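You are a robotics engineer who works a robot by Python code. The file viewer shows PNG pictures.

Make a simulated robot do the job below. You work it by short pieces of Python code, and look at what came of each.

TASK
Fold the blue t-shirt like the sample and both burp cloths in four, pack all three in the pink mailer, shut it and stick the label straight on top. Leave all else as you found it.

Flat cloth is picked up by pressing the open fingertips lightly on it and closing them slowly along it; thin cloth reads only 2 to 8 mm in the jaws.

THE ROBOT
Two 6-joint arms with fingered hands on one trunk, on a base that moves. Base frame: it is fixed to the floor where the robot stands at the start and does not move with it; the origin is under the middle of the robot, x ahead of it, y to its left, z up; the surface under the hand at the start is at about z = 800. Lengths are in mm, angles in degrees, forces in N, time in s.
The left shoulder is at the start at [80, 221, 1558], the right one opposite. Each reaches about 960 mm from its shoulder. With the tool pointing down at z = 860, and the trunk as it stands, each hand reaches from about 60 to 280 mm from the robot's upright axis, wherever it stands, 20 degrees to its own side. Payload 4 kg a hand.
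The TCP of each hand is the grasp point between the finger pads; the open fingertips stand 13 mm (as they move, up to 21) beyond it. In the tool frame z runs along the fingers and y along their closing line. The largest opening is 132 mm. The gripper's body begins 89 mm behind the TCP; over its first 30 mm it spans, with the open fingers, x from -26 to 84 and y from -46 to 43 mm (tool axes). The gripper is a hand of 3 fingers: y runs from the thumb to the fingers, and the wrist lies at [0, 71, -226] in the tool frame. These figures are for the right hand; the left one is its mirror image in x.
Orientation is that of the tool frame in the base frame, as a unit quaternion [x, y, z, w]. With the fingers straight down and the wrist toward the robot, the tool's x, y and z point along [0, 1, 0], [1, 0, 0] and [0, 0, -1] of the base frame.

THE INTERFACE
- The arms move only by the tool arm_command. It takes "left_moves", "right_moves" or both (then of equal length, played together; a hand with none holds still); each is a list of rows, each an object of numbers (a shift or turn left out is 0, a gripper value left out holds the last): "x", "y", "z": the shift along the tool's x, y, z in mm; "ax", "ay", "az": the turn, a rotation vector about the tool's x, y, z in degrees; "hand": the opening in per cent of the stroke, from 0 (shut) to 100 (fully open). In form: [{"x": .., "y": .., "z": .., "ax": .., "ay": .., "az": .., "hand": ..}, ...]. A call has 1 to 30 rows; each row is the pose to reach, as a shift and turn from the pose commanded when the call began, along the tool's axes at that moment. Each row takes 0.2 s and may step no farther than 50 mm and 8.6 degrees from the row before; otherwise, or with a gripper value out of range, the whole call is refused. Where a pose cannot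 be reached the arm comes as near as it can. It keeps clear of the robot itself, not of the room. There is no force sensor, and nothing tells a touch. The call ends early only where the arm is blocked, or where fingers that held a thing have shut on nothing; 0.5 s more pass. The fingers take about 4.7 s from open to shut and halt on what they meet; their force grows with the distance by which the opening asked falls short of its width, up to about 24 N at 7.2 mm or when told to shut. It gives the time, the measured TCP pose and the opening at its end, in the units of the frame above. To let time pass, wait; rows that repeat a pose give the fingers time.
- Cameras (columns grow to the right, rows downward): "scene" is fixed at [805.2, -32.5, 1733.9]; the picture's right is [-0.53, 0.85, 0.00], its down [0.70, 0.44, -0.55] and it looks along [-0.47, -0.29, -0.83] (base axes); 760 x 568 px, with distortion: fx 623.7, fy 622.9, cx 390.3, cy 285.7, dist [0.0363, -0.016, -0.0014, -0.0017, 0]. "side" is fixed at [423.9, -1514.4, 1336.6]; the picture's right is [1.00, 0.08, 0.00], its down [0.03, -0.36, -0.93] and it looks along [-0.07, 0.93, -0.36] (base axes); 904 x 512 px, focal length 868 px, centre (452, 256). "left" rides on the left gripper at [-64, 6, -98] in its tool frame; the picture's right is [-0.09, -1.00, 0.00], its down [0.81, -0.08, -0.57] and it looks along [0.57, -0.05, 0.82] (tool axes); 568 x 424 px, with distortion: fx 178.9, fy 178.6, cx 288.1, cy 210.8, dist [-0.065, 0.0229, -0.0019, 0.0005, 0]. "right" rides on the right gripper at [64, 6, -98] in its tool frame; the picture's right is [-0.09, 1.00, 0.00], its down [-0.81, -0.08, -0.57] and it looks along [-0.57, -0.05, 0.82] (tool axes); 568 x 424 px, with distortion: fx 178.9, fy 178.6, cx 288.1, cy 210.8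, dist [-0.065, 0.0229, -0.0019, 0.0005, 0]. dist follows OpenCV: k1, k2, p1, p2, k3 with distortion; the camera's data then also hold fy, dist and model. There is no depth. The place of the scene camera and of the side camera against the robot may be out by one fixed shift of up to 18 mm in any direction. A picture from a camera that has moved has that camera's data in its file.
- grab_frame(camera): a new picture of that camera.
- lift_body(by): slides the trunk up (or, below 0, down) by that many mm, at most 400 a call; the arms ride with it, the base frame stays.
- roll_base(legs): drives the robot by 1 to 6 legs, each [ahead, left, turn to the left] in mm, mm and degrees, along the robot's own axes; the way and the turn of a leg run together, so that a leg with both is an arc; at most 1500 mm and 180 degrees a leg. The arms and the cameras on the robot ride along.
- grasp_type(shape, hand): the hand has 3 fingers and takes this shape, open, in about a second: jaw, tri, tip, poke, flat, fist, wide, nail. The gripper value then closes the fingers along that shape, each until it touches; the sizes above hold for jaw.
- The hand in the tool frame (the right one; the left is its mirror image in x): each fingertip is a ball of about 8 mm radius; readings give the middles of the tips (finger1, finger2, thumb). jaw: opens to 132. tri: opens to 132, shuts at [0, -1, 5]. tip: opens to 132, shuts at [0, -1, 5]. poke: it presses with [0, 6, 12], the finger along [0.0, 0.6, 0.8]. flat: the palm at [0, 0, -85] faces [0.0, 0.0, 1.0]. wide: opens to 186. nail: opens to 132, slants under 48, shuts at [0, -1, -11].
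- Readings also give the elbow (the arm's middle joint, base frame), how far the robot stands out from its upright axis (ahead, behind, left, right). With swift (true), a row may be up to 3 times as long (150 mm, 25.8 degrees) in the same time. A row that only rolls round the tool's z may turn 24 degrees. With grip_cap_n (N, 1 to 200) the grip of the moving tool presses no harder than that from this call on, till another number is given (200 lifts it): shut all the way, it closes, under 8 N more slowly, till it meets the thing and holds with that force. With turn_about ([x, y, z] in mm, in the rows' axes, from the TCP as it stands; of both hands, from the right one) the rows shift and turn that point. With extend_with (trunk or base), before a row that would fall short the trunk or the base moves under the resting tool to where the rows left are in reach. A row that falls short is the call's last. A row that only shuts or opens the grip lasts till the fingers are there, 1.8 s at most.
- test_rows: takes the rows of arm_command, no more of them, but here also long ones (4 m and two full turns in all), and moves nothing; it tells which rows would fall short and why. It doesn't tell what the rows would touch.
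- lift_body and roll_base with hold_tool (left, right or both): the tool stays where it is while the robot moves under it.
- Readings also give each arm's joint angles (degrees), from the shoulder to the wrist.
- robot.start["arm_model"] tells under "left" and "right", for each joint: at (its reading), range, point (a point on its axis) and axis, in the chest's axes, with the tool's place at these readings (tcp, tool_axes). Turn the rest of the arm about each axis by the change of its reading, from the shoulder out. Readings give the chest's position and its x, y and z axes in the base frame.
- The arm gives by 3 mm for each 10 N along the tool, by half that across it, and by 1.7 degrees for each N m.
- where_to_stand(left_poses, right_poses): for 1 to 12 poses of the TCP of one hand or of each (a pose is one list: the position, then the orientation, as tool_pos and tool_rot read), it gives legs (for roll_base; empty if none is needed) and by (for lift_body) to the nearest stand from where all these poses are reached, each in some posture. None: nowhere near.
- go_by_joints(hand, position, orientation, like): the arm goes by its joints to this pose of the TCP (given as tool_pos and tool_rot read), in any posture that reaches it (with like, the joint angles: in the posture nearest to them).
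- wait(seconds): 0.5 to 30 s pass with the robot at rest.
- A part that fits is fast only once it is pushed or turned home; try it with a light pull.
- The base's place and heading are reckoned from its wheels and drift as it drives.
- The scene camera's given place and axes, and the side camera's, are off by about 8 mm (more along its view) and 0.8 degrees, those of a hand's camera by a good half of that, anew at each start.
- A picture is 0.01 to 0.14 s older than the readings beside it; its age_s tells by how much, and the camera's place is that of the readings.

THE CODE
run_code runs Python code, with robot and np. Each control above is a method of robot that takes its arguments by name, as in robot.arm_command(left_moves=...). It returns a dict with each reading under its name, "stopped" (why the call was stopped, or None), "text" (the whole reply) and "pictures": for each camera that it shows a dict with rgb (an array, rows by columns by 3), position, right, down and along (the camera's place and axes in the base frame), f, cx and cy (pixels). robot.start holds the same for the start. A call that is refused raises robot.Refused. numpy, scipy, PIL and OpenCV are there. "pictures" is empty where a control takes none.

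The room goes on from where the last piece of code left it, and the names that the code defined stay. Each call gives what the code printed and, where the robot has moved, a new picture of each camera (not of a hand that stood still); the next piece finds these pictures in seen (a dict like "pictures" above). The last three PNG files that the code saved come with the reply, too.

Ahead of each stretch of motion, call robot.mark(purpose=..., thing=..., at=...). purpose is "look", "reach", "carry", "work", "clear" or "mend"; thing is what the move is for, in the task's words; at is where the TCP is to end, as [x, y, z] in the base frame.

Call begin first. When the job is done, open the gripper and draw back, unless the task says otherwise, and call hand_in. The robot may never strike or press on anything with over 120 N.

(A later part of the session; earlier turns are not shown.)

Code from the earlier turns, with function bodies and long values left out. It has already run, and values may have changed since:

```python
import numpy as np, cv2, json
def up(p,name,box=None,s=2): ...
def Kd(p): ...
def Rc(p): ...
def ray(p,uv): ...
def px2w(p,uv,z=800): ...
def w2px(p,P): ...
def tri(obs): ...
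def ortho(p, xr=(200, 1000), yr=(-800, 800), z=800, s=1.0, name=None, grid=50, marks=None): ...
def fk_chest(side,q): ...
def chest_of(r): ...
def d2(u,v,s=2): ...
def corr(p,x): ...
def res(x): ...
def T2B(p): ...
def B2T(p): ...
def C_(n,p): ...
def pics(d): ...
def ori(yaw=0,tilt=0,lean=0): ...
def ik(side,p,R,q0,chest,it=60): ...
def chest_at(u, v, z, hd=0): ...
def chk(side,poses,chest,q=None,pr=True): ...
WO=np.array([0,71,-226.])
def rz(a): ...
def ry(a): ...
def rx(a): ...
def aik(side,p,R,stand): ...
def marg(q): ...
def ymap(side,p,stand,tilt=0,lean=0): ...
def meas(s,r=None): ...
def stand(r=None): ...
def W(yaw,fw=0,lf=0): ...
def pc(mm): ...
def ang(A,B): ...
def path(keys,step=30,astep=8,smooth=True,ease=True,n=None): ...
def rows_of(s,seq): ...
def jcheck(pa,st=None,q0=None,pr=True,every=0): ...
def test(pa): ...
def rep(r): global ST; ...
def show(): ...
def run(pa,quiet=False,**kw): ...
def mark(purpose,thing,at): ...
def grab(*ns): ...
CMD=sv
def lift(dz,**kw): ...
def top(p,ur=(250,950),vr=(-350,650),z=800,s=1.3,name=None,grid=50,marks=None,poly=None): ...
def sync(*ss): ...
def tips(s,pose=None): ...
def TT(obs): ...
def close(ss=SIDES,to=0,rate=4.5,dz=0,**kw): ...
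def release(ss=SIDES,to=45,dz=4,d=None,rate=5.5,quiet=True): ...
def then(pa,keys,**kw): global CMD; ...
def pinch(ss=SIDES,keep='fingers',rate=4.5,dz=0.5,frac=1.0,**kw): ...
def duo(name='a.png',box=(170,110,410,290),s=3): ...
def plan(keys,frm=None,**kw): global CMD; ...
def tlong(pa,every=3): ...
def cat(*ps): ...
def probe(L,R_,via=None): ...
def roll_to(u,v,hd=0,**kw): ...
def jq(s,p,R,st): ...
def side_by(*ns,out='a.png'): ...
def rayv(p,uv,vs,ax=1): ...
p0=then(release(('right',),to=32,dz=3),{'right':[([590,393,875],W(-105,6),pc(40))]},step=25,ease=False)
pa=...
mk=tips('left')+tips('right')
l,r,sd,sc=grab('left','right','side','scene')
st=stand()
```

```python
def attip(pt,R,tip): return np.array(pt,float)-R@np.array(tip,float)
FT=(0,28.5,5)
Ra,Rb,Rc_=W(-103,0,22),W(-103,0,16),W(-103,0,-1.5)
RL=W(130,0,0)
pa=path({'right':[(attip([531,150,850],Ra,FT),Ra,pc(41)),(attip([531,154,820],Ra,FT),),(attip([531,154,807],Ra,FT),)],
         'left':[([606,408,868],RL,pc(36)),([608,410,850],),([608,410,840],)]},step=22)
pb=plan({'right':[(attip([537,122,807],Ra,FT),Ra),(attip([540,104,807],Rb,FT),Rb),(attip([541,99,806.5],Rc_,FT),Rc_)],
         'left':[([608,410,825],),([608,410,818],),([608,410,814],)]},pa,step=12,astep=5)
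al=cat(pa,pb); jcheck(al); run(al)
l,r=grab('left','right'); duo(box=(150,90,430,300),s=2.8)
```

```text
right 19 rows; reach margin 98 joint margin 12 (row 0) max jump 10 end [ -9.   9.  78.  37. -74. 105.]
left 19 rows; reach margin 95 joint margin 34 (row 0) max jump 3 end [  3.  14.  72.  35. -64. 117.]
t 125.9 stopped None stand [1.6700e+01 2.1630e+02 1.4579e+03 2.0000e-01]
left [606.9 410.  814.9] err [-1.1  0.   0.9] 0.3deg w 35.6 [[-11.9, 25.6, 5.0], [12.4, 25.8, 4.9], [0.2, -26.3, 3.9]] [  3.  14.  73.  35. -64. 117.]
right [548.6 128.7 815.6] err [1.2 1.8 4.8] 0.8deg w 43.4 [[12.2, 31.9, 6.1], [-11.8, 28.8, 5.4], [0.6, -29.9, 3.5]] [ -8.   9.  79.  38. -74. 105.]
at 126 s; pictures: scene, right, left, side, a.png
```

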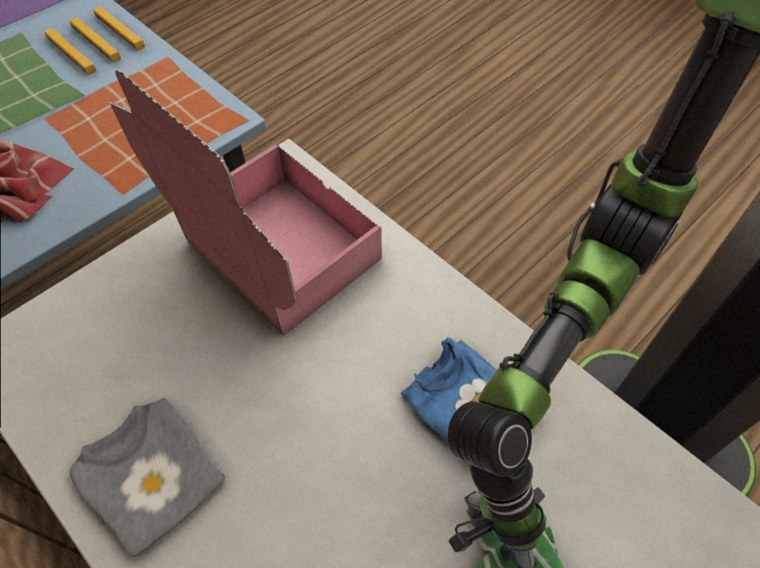

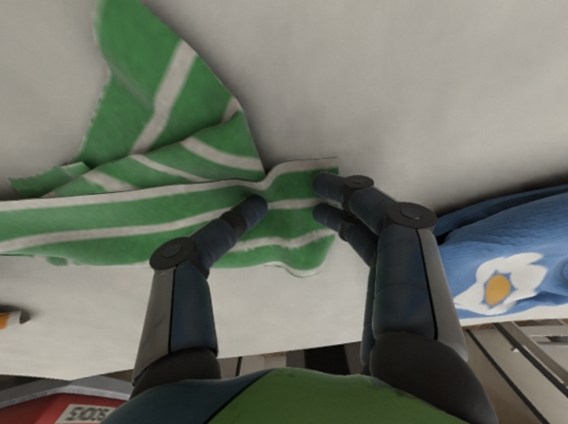

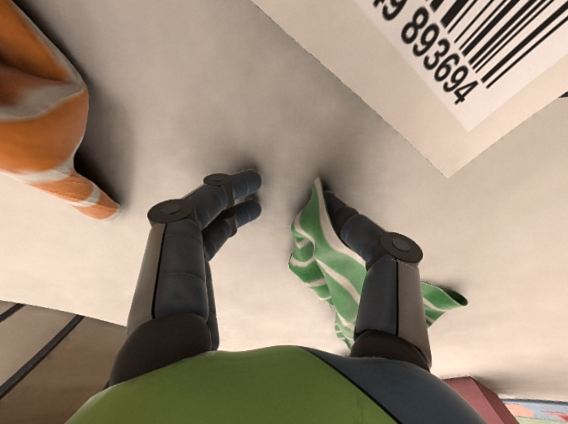

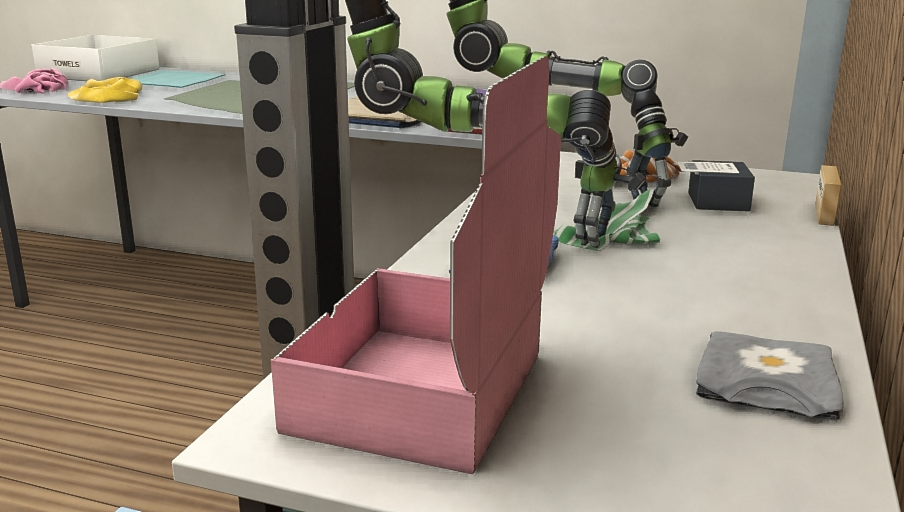

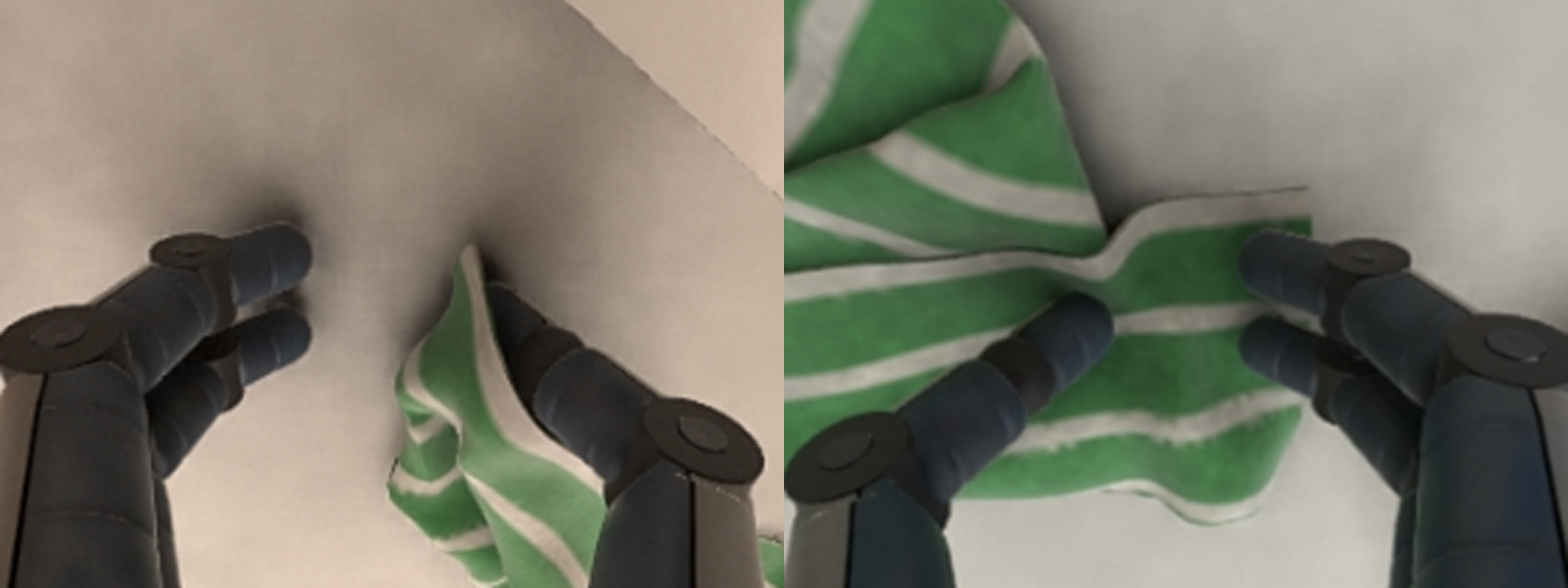

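```python
mark('work','green burp cloth',[690,290,1130])
CMD_r=CMD['right']
pinch(keep={'left':'thumb','right':'thumb'},frac=0.85,rate=4.5,dz=1)
l,r=grab('left','right'); duo(box=(150,90,430,300),s=2.8)
```

```text
t 129.0 stopped None stand [1.6800e+01 2.1630e+02 1.4579e+03 2.0000e-01]
left [617.1 398.2 816.5] err [-0.8 -0.1  1.5] 0.3deg w 0.0 [[-12.0, 5.7, 6.4], [12.0, 6.6, 6.9], [0.7, -7.0, 5.5]] [  2.  15.  71.  35. -63. 118.]
right [551.3 143.6 813.2] err [-0.  -0.2  1.4] 0.1deg w 11.5 [[12.0, 10.9, 3.6], [-12.3, 7.6, 3.0], [0.3, -6.6, 0.6]] [-11.  10.  78.  37. -73. 107.]
at 129 s; pictures: scene, right, left, side, a.png
```

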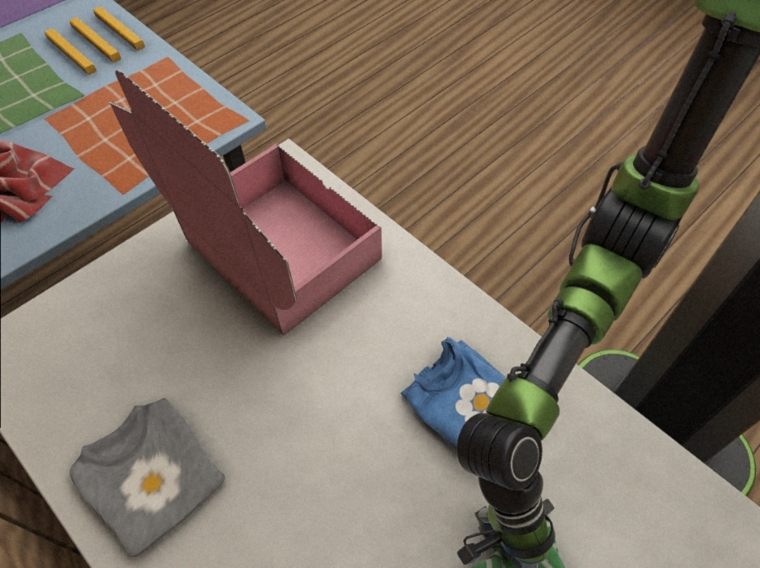

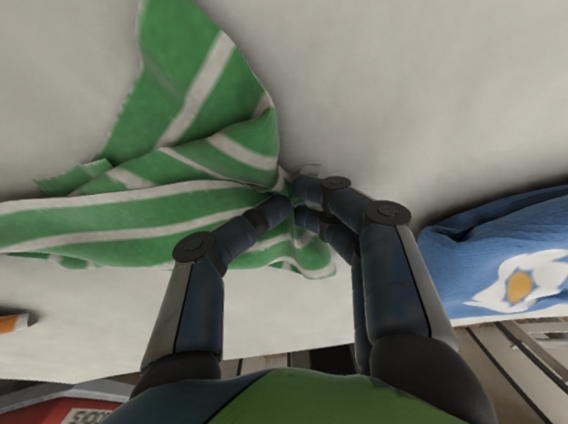

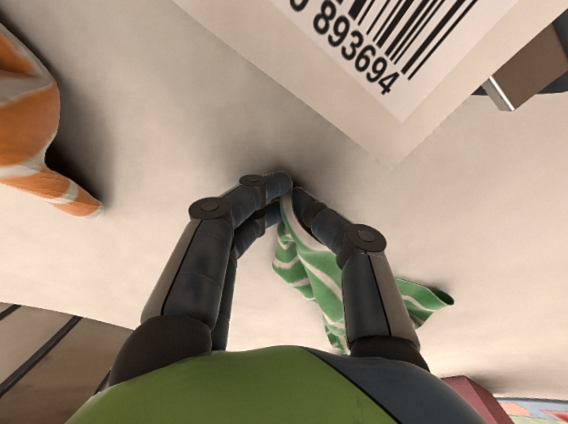

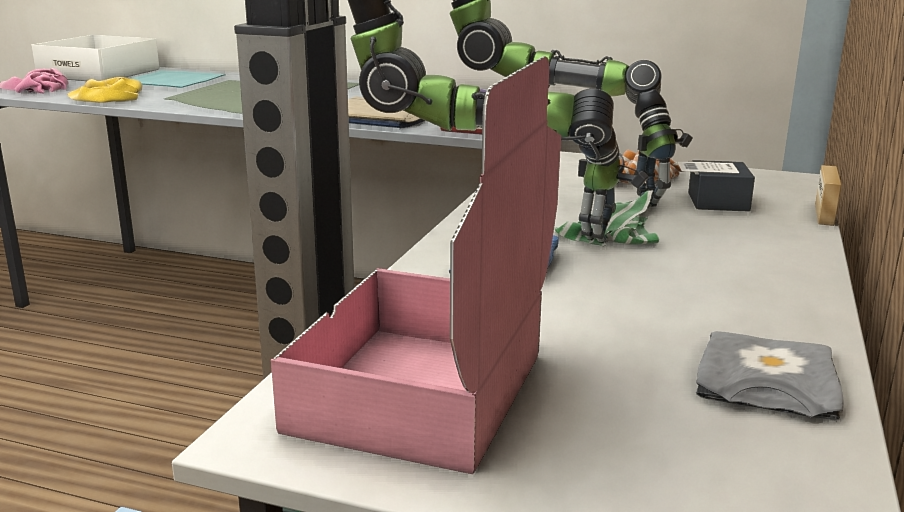

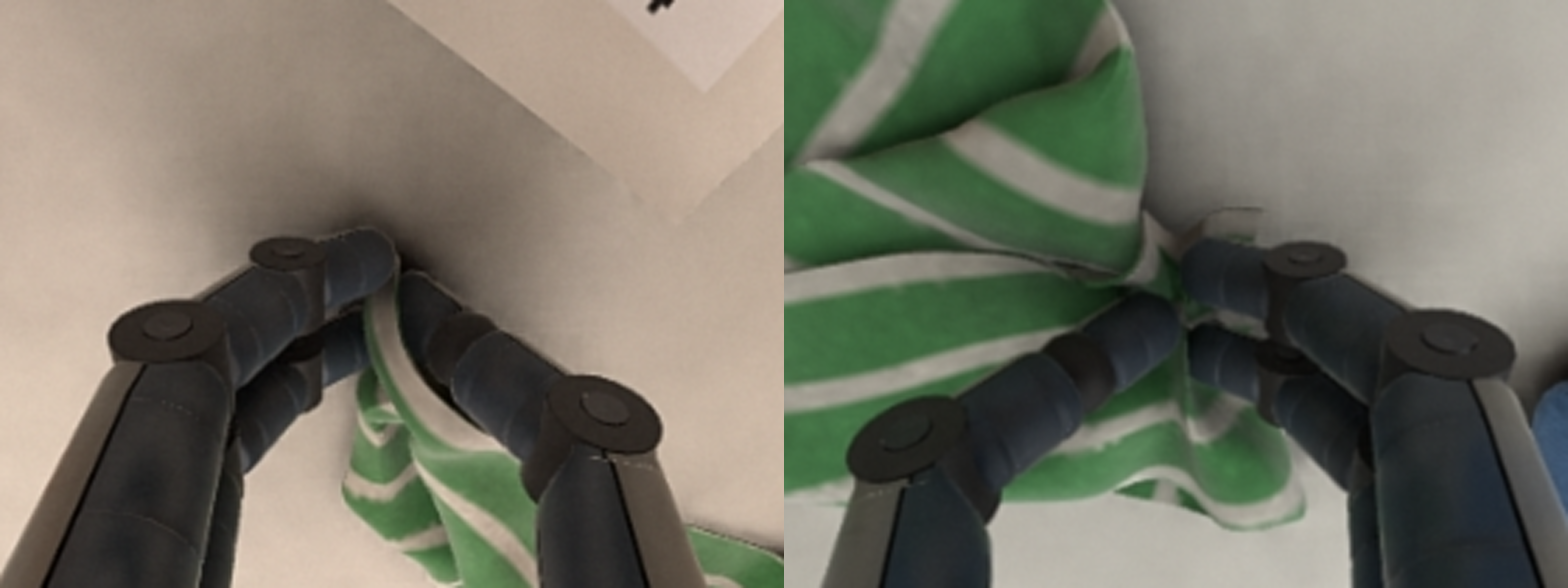

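```python
pa=path({'left':[([612,385,880],W(128,5)),([630,340,1000],W(125,14)),([690,305,1135],W(120,24))],'right':[([570,135,880],W(-104,5)),([612,88,1000],W(-107,14)),([690,52,1135],W(-110,24))]},step=22)
jcheck(pa); run(pa)
l,r,sd,sc=grab('left','right','side','scene'); up(sd,'c.png',box=(580,0,800,270),s=3); duo('b.png',box=(150,90,430,360),s=2.2); side_by('c.png','b.png')
```

```text
left 18 rows; reach margin 98 joint margin 34 (row 17) max jump 5 end [ -9.  24. 106.  28. -82. 129.]
right 18 rows; reach margin 118 joint margin 25 (row 17) max jump 4 end [  1.  25. 106.  38. -91. 115.]
t 133.3 stopped None stand [1.6700e+01 2.1630e+02 1.4578e+03 2.0000e-01]
left [ 689.2  304.8 1135. ] err [-0.8 -0.2  0. ] 0.3deg w 0.0 [[-11.8, 3.4, 6.3], [12.1, 3.9, 6.5], [0.1, -3.0, 2.9]] [ -9.  24. 107.  28. -82. 130.]
right [ 689.9   52.  1135.4] err [-0.1  0.   0.4] 0.2deg w 10.8 [[11.9, 9.4, 4.4], [-12.3, 7.6, 3.0], [-0.2, -6.2, -0.4]] [  2.  25. 107.  38. -92. 116.]
at 134 s; pictures: scene, right, left, side, a.png
```

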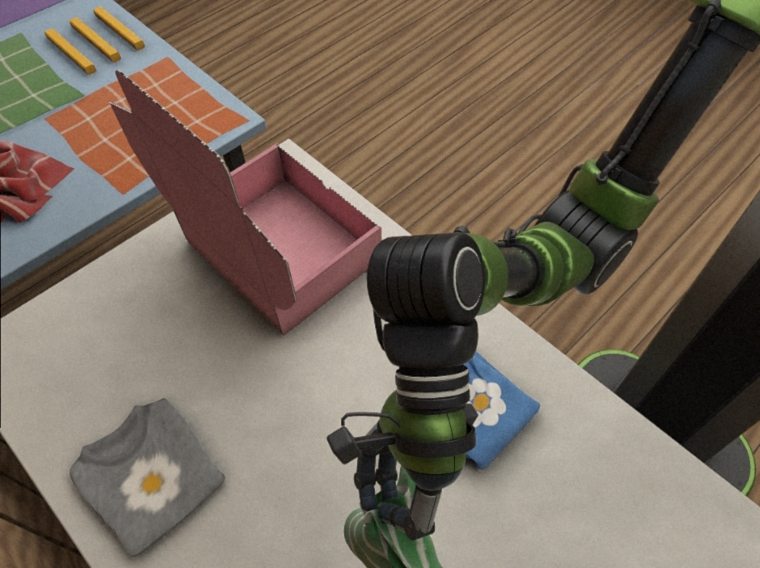

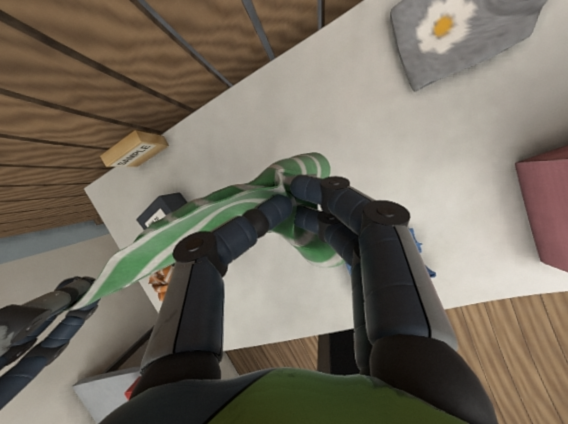

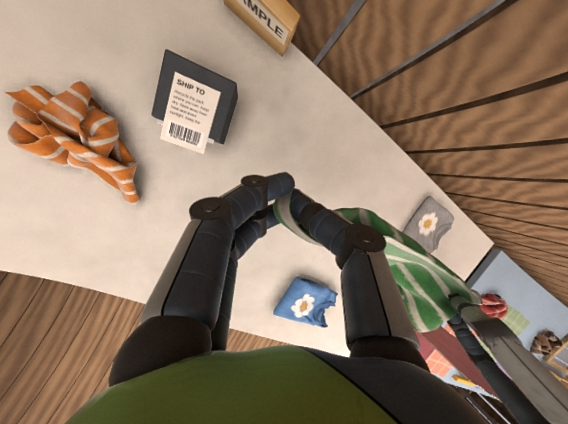

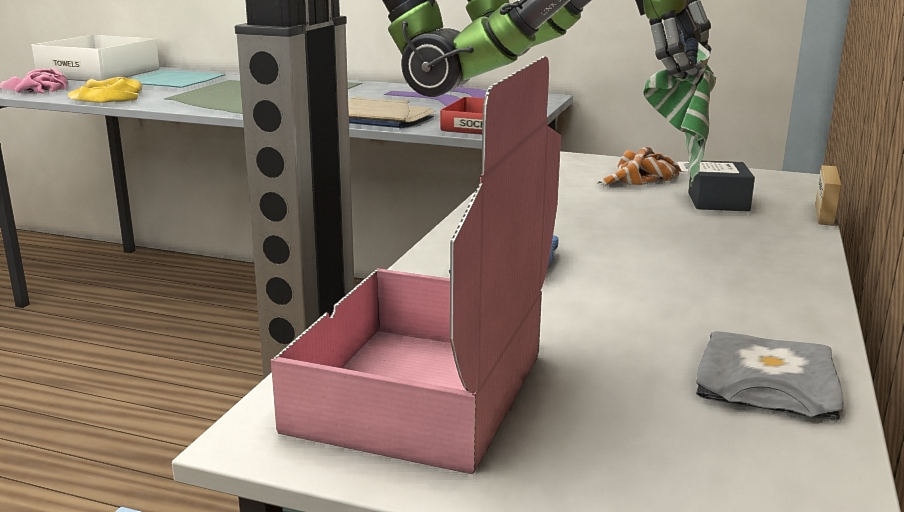

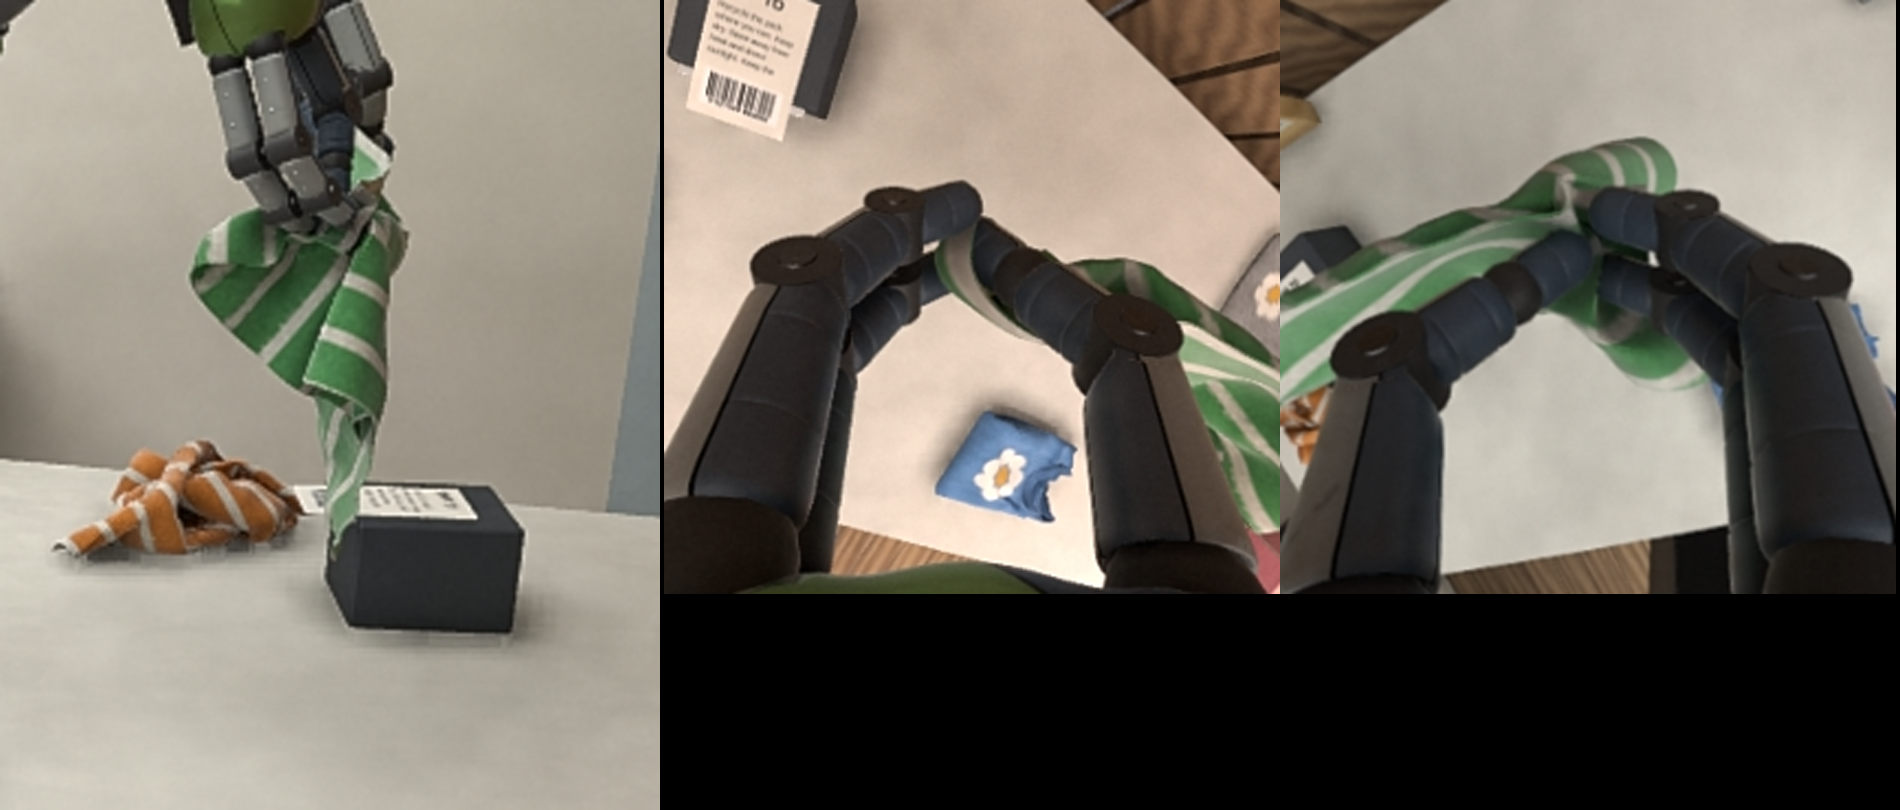

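```python
mark('mend','green burp cloth',[560,-30,1020])
pa=path({'left':[([675,270,1160],W(120,24)),([650,225,1180],W(120,25)),([640,210,1185],W(120,26))],
         'right':[([675,50,1080],W(-110,26),0),([650,25,1040],W(-110,30),pc(35)),([570,-40,1020],W(-110,38),pc(60))]},step=14,astep=4)
jcheck(pa); run(pa)
l,r,sd,sc=grab('left','right','side','scene'); up(sd,'c.png',box=(560,0,760,270),s=3.2); up(r,'b.png',box=(40,40,330,330),s=3); side_by('c.png','b.png')
```

```text
left 17 rows; reach margin 231 joint margin 31 (row 10) max jump 2 end [-22.  25. 115.  16. -85. 140.]
right 17 rows; reach margin 227 joint margin 25 (row 0) max jump 2 end [ 18.  -6. 119.  52. -78.  84.]
t 138.9 stopped None stand [1.6700e+01 2.1630e+02 1.4579e+03 2.0000e-01]
left [ 638.9  210.3 1185.1] err [-1.1  0.3  0.1] 0.2deg w 0.0 [[-11.8, 3.4, 6.3], [12.1, 3.9, 6.5], [0.1, -3.0, 2.9]] [-22.  25. 116.  16. -85. 141.]
right [ 569.5  -39.6 1020.1] err [-0.5  0.4  0.1] 0.2deg w 59.5 [[11.9, 38.3, 5.0], [-11.7, 37.8, 5.4], [0.1, -39.1, 3.5]] [ 18.  -6. 120.  52. -78.  84.]
at 141 s; pictures: scene, right, left, side, a.png
```

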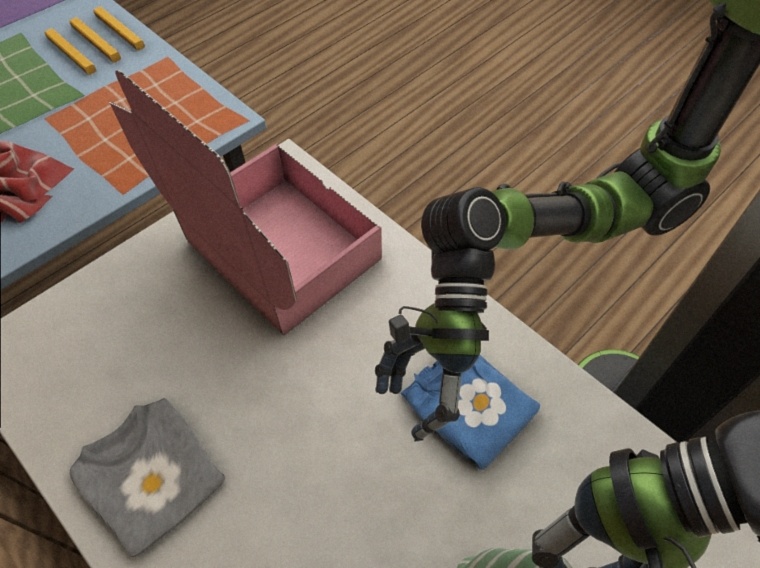

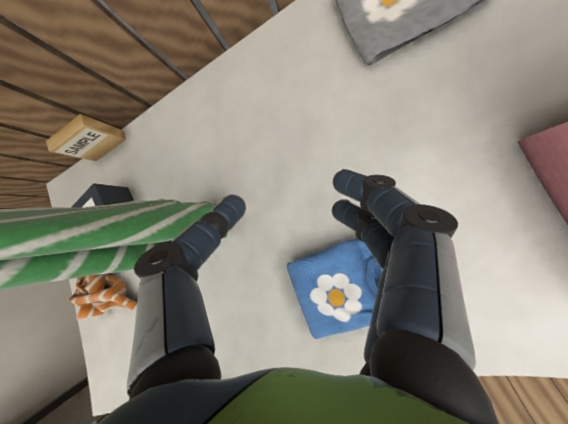

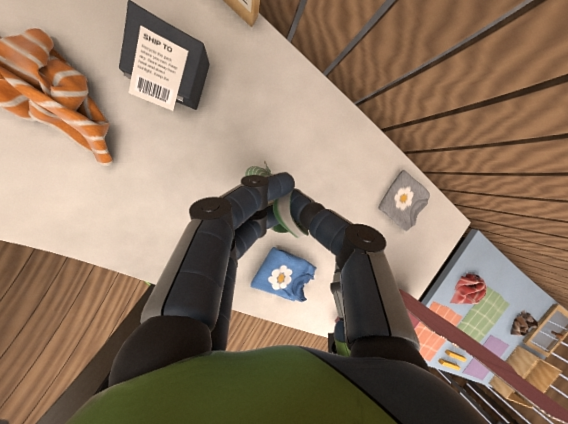

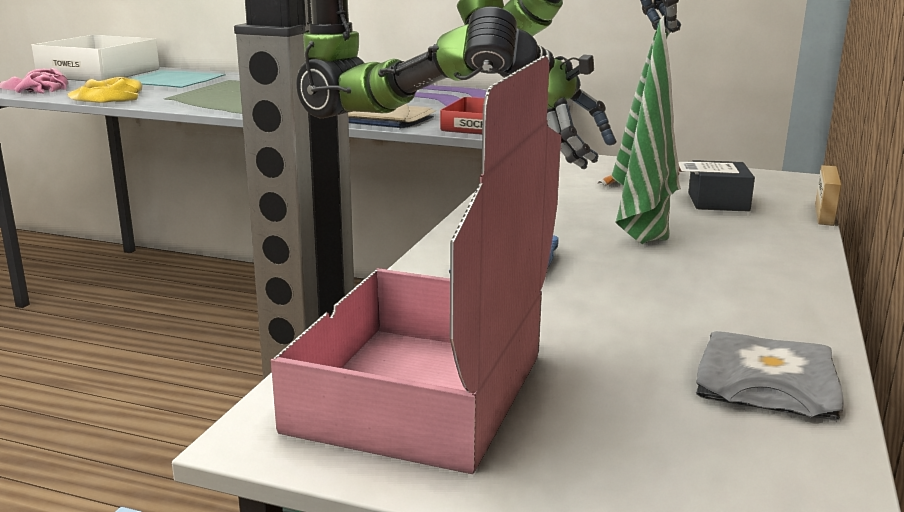

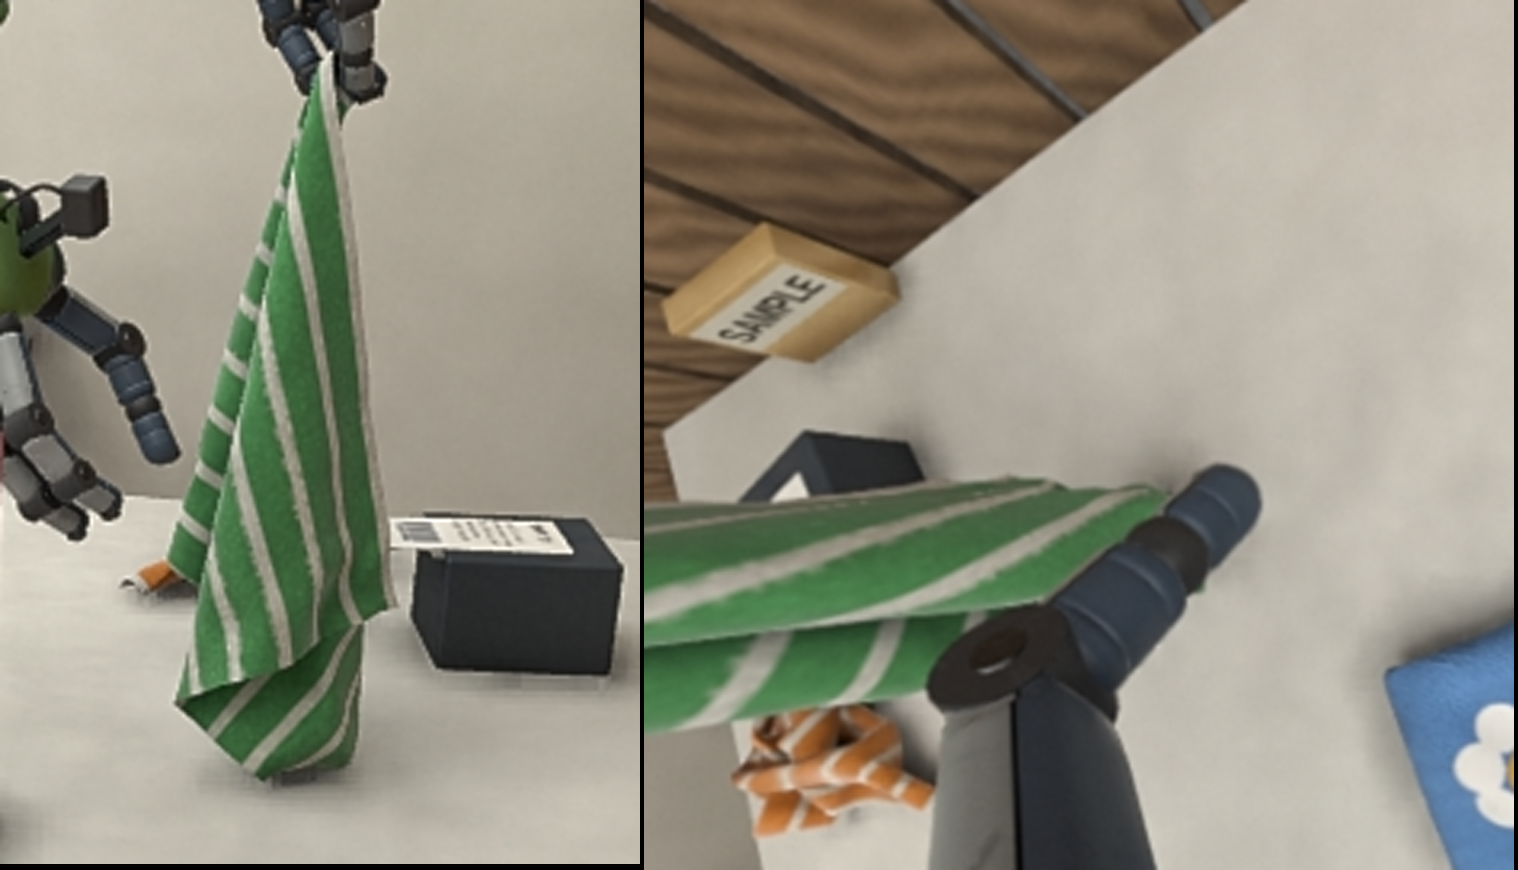

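```python
l,r,sd,sc=grab('left','right','side','scene')
up(l,'c.png',box=(230,145,310,250),s=7); up(r,'b.png',box=(120,185,250,260),s=7); side_by('c.png','b.png')
print('S',TT([(sd,(683,188.7)),(r,(161.7,198.3))]),TT([(sd,(683,188.7)),(l,(264,161.5))]))
print('bottom',B2T(px2w(sd,(643,242),801)),B2T(px2w(sd,(668,238),801)))
st=stand()
for fw in(26,40,55):
    print(fw,[(y,jq('left',(650,260,1230),W(y,fw),st)[0][3:]) for y in(100,75,50,25)])
```

```text
S (array([687.5, 213.5, 890. ]), [1.6, 1.6]) (array([687.1, 212.5, 891.2]), [1.7, 1.7])
bottom [631.69276045 154.2062824  801.        ] [672.37450366 191.85660789 801.        ]
26 [(100, array([  32., -103.,  124.])), (75, array([  39., -116.,  106.])), (50, array([  40., -130.,   87.])), (25, array([  32., -144.,   63.]))]
40 [(100, array([ 27., -91., 115.])), (75, array([  32., -108.,   96.])), (50, array([  31., -123.,   77.])), (25, array([  21., -136.,   53.]))]
55 [(100, array([ 25., -75., 104.])), (75, array([ 27., -94.,  86.])), (50, array([  22., -111.,   67.])), (25, array([  11., -125.,   45.]))]
at 141 s; pictures: a.png
```

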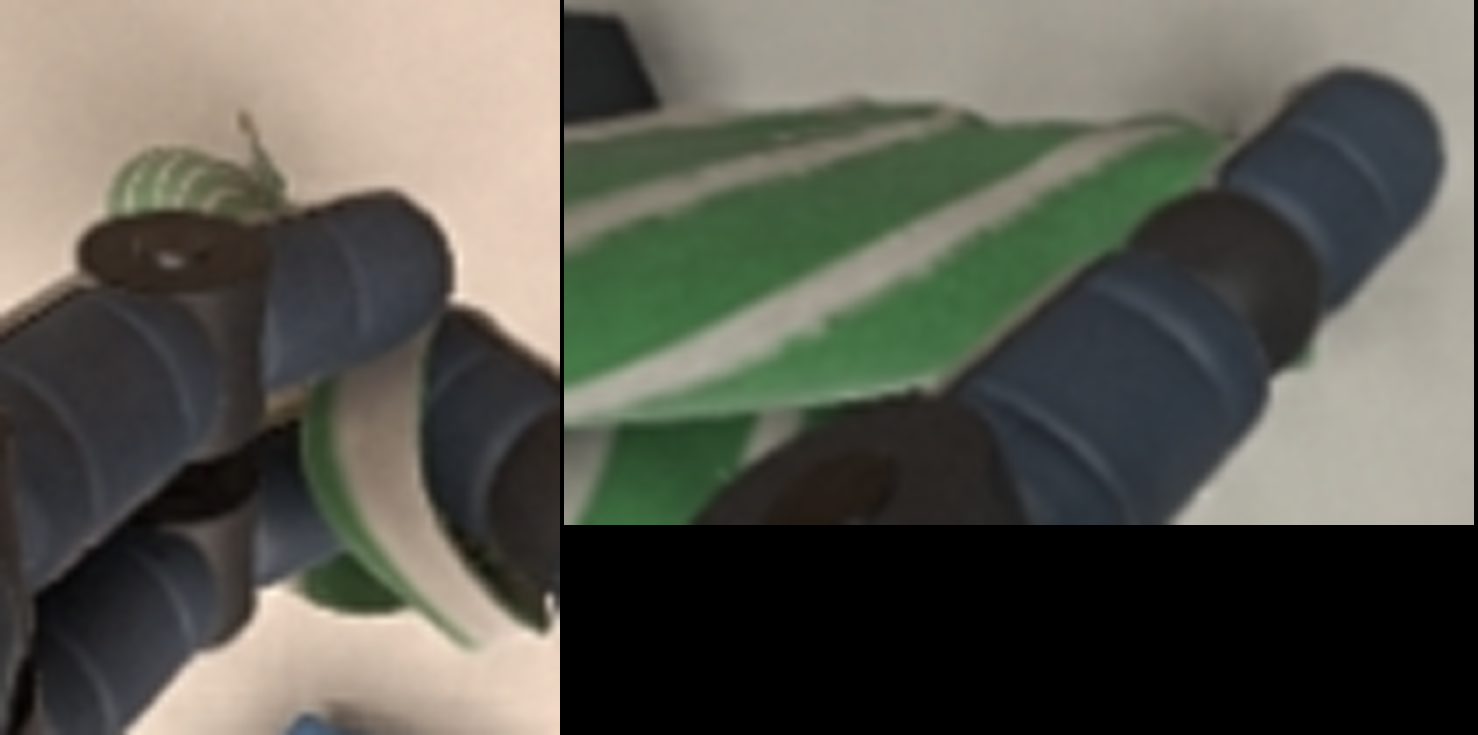

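```python
print(B2T(px2w(l,[(264.5,161),(270.5,172),(246,173),(255,166.5)],890)).round())
st=stand()
for zc in (1458,1550):
  s2=(st[0],st[1],zc,st[3])
  for p in[(640,210,1230),(680,120,1230),(600,100,1230),(700,200,1230)]:
    best=[]
    for fw,lf in[(30,0),(40,0),(50,0),(30,-25),(40,-25),(20,-40),(35,-35)]:
        ym=None
        for y in range(120,-5,-5):
            so,m=aik('left',p,W(y,fw,lf),s2)
            if so and marg(so[0])>3: ym=y
            else: break
        best.append(((fw,lf),ym))
    print(zc,p,best)
```

```text
[[687. 212. 890.]
 [674. 188. 890.]
 [643. 233. 890.]
 [666. 223. 890.]]
1458 (640, 210, 1230) [((30, 0), 75), ((40, 0), 65), ((50, 0), 55), ((30, -25), 55), ((40, -25), 45), ((20, -40), 50), ((35, -35), 40)]
1458 (680, 120, 1230) [((30, 0), 60), ((40, 0), 50), ((50, 0), 35), ((30, -25), 40), ((40, -25), 30), ((20, -40), 35), ((35, -35), 25)]
1458 (600, 100, 1230) [((30, 0), 65), ((40, 0), 55), ((50, 0), 45), ((30, -25), 40), ((40, -25), 35), ((20, -40), 35), ((35, -35), 30)]
1458 (700, 200, 1230) [((30, 0), 65), ((40, 0), 55), ((50, 0), 45), ((30, -25), 45), ((40, -25), 40), ((20, -40), 45), ((35, -35), 35)]
1550 (640, 210, 1230) [((30, 0), 60), ((40, 0), 45), ((50, 0), 30), ((30, -25), 40), ((40, -25), 30), ((20, -40), 45), ((35, -35), 30)]
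1550 (680, 120, 1230) [((30, 0), 40), ((40, 0), 30), ((50, 0), 10), ((30, -25), 25), ((40, -25), 10), ((20, -40), 25), ((35, -35), 5)]
1550 (600, 100, 1230) [((30, 0), 50), ((40, 0), 40), ((50, 0), 25), ((30, -25), 30), ((40, -25), 15), ((20, -40), 25), ((35, -35), 10)]
1550 (700, 200, 1230) [((30, 0), 50), ((40, 0), 35), ((50, 0), 20), ((30, -25), 35), ((40, -25), 20), ((20, -40), 35), ((35, -35), 20)]
at 141 s; pictures: none, as the robot has not moved
```

```python
Rs=ori(-145,0,-55)
pa=path({'left':[([615,200,1232],W(85,36,-18)),([580,190,1238],W(37,42,-40))],'right':[([590,0,1000],W(-125,10,25),pc(60)),([615,55,975],Rs,pc(60))]},step=25,astep=6.5)
jcheck(pa,every=4); tlong(pa,2); print((pa['right'][-1][0]+Rs@WO).round())
```

```text
left 0 [ 638.  209. 1190.] [-22.  25. 115.  19. -85. 138.]
   left 4 [ 623.  203. 1224.] [-17.  24. 121.  37. -90. 120.]
   left 8 [ 608.  198. 1234.] [-14.  22. 122.  51. -95. 101.]
   left 12 [ 591.  193. 1237.] [ -11.   20.  123.   60. -102.   80.]
left 16 rows; reach margin 273 joint margin 8 (row 15) max jump 5 end [ -10.   20.  122.   64. -108.   67.]
   right 0 [ 572.  -37. 1018.] [ 18.  -5. 118.  53. -79.  87.]
   right 4 [ 584.  -13. 1006.] [ 19.   5. 107.  59. -86. 109.]
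   right 8 [596.  12. 994.] [ 17.  15.  92.  63. -89. 128.]
   right 12 [608.  38. 982.] [ 15.  26.  70.  63. -91. 145.]
right 16 rows; reach margin 42 joint margin 21 (row 15) max jump 8 end [ 13.  34.  51.  64. -90. 151.]
[1, 3, 5, 7, 9, 11, 13, 15] every row is in reach
[ 663. -137. 1105.]
at 141 s; pictures: scene, side
```

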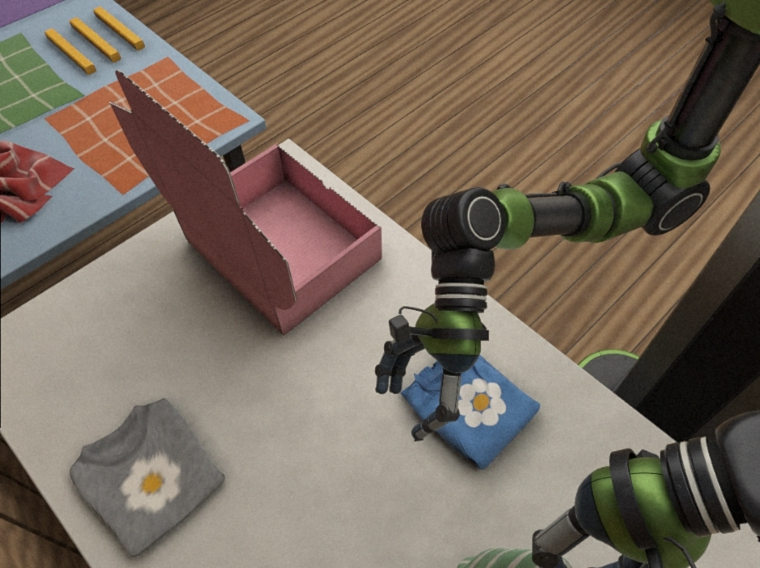

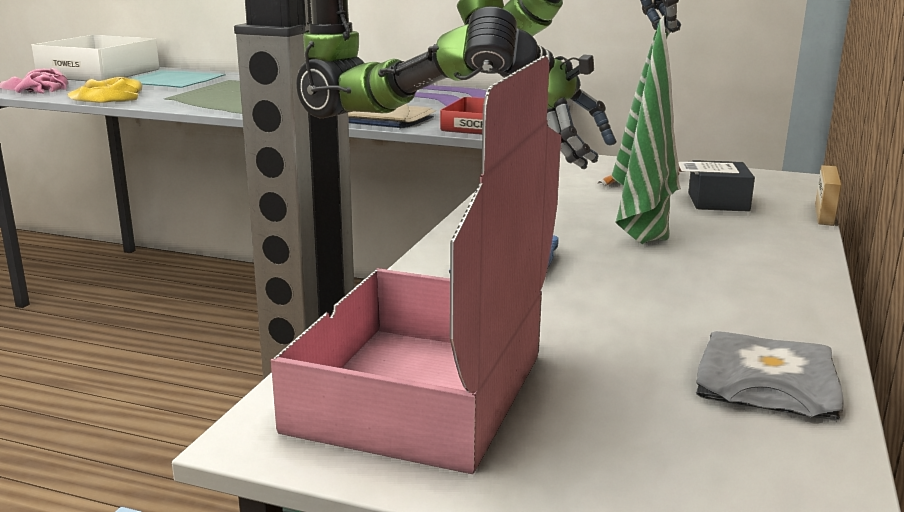

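```python
pa=path({'left':[([615,200,1232],W(85,36,-18)),([580,190,1238],W(32,43,-41))]},step=25,astep=6.5)
jcheck(pa); run(pa)
l,r,sd,sc=grab('left','right','side','scene'); up(sd,'c.png',box=(540,0,720,260),s=3.2); up(r,'b.png',box=(0,150,260,340),s=3.5); side_by('c.png','b.png')
```

```text
left 15 rows; reach margin 274 joint margin 6 (row 14) max jump 6 end [ -10.   20.  123.   63. -110.   62.]
t 144.9 stopped None stand [1.6700e+01 2.1630e+02 1.4579e+03 2.0000e-01]
left [ 579.2  190.2 1238.9] err [-0.8  0.2  0.9] 0.1deg w 0.0 [[-11.8, 3.4, 6.3], [11.8, 5.5, 6.0], [-0.4, -0.8, 1.5]] [ -10.   20.  124.   63. -110.   62.]
right [ 569.   -39.4 1020.1] err [-1.   0.6  0.1] 0.2deg w 59.5 [[11.9, 38.3, 5.0], [-11.7, 37.8, 5.4], [0.1, -39.1, 3.5]] [ 18.  -6. 120.  52. -78.  84.]
at 148 s; pictures: scene, left, side, a.png
```

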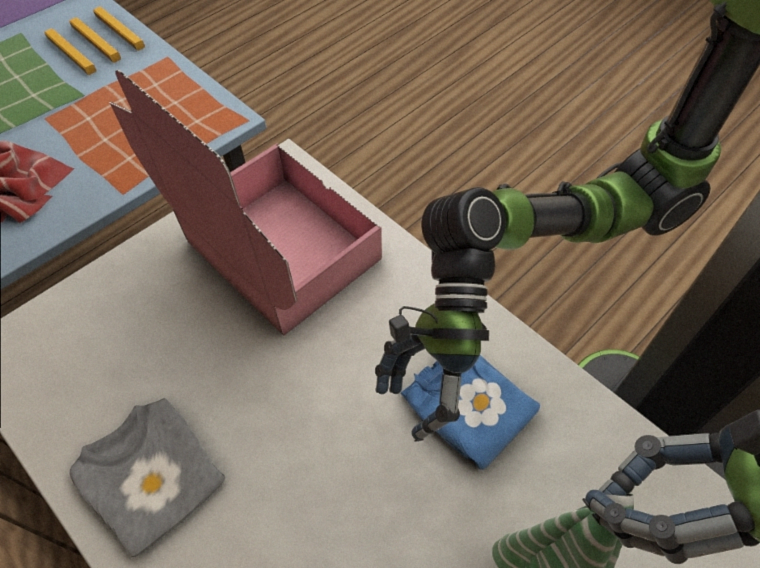

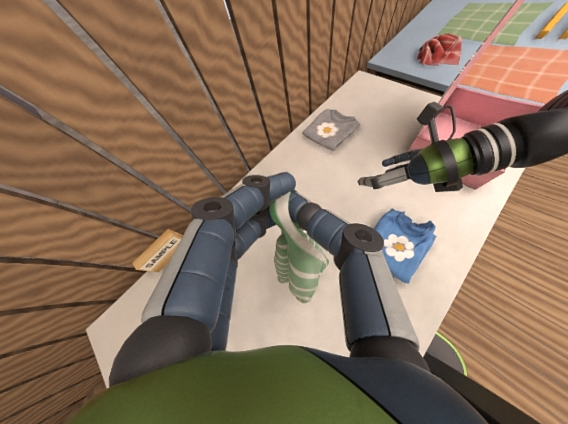

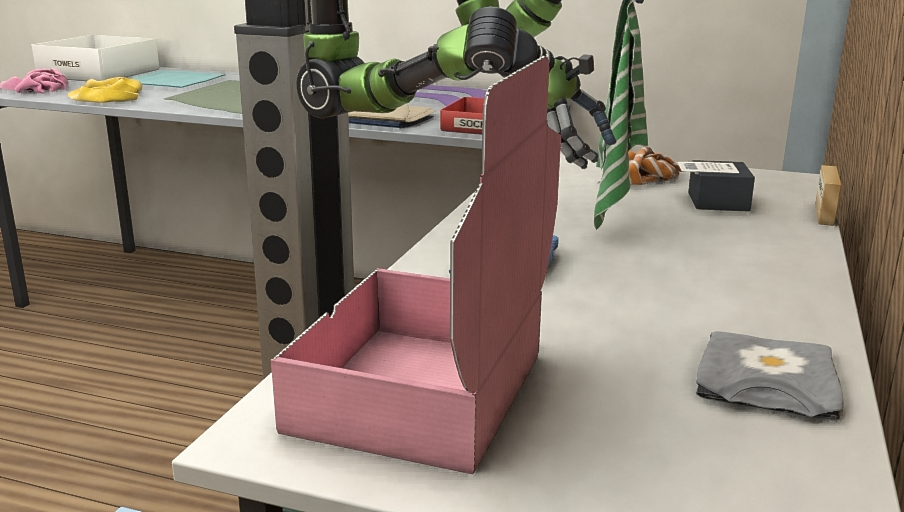

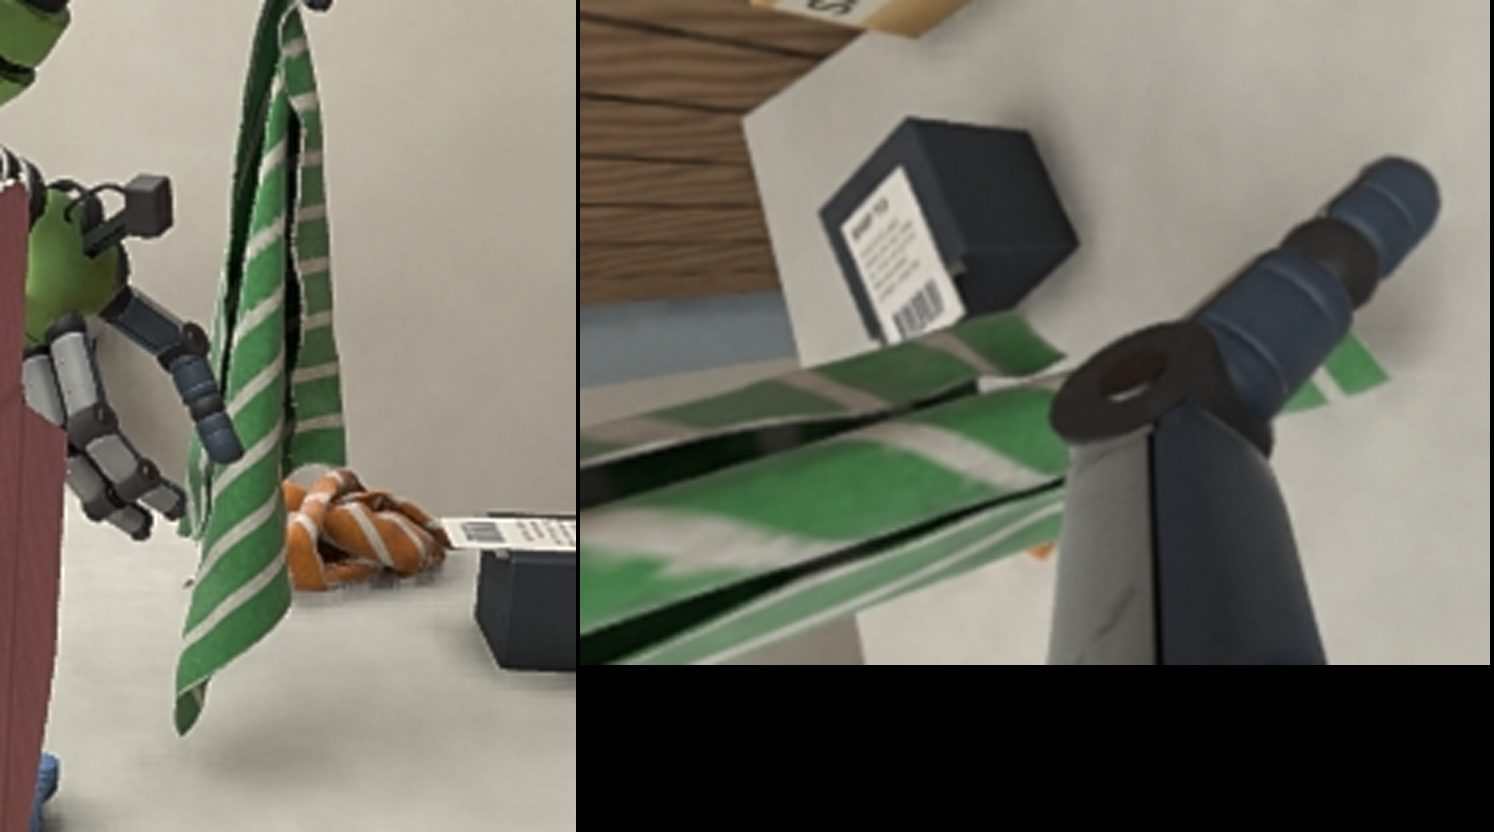

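```python
l,r,sd,sc=grab('left','right','side','scene')
up(sd,'c.png',box=(580,90,670,240),s=6); up(l,'b.png',box=(255,190,345,315),s=7); up(sc,'d.png',box=(480,480,640,568),s=4); side_by('c.png','b.png','d.png')
print('P',TT([(sd,(629,150)),(r,(139,252))]),TT([(sd,(648,145)),(r,(125.7,240))]))
print('R',TT([(sd,(597,229.5)),(r,(231,258))]))
```

```text
P (array([591.7, 192.3, 961.7]), [3.6, 3.6]) (array([618.5, 210.1, 966.2]), [1.7, 1.7])
R (array([542.1, 168.8, 809.8]), [2.4, 2.4])
at 148 s; pictures: a.png
```

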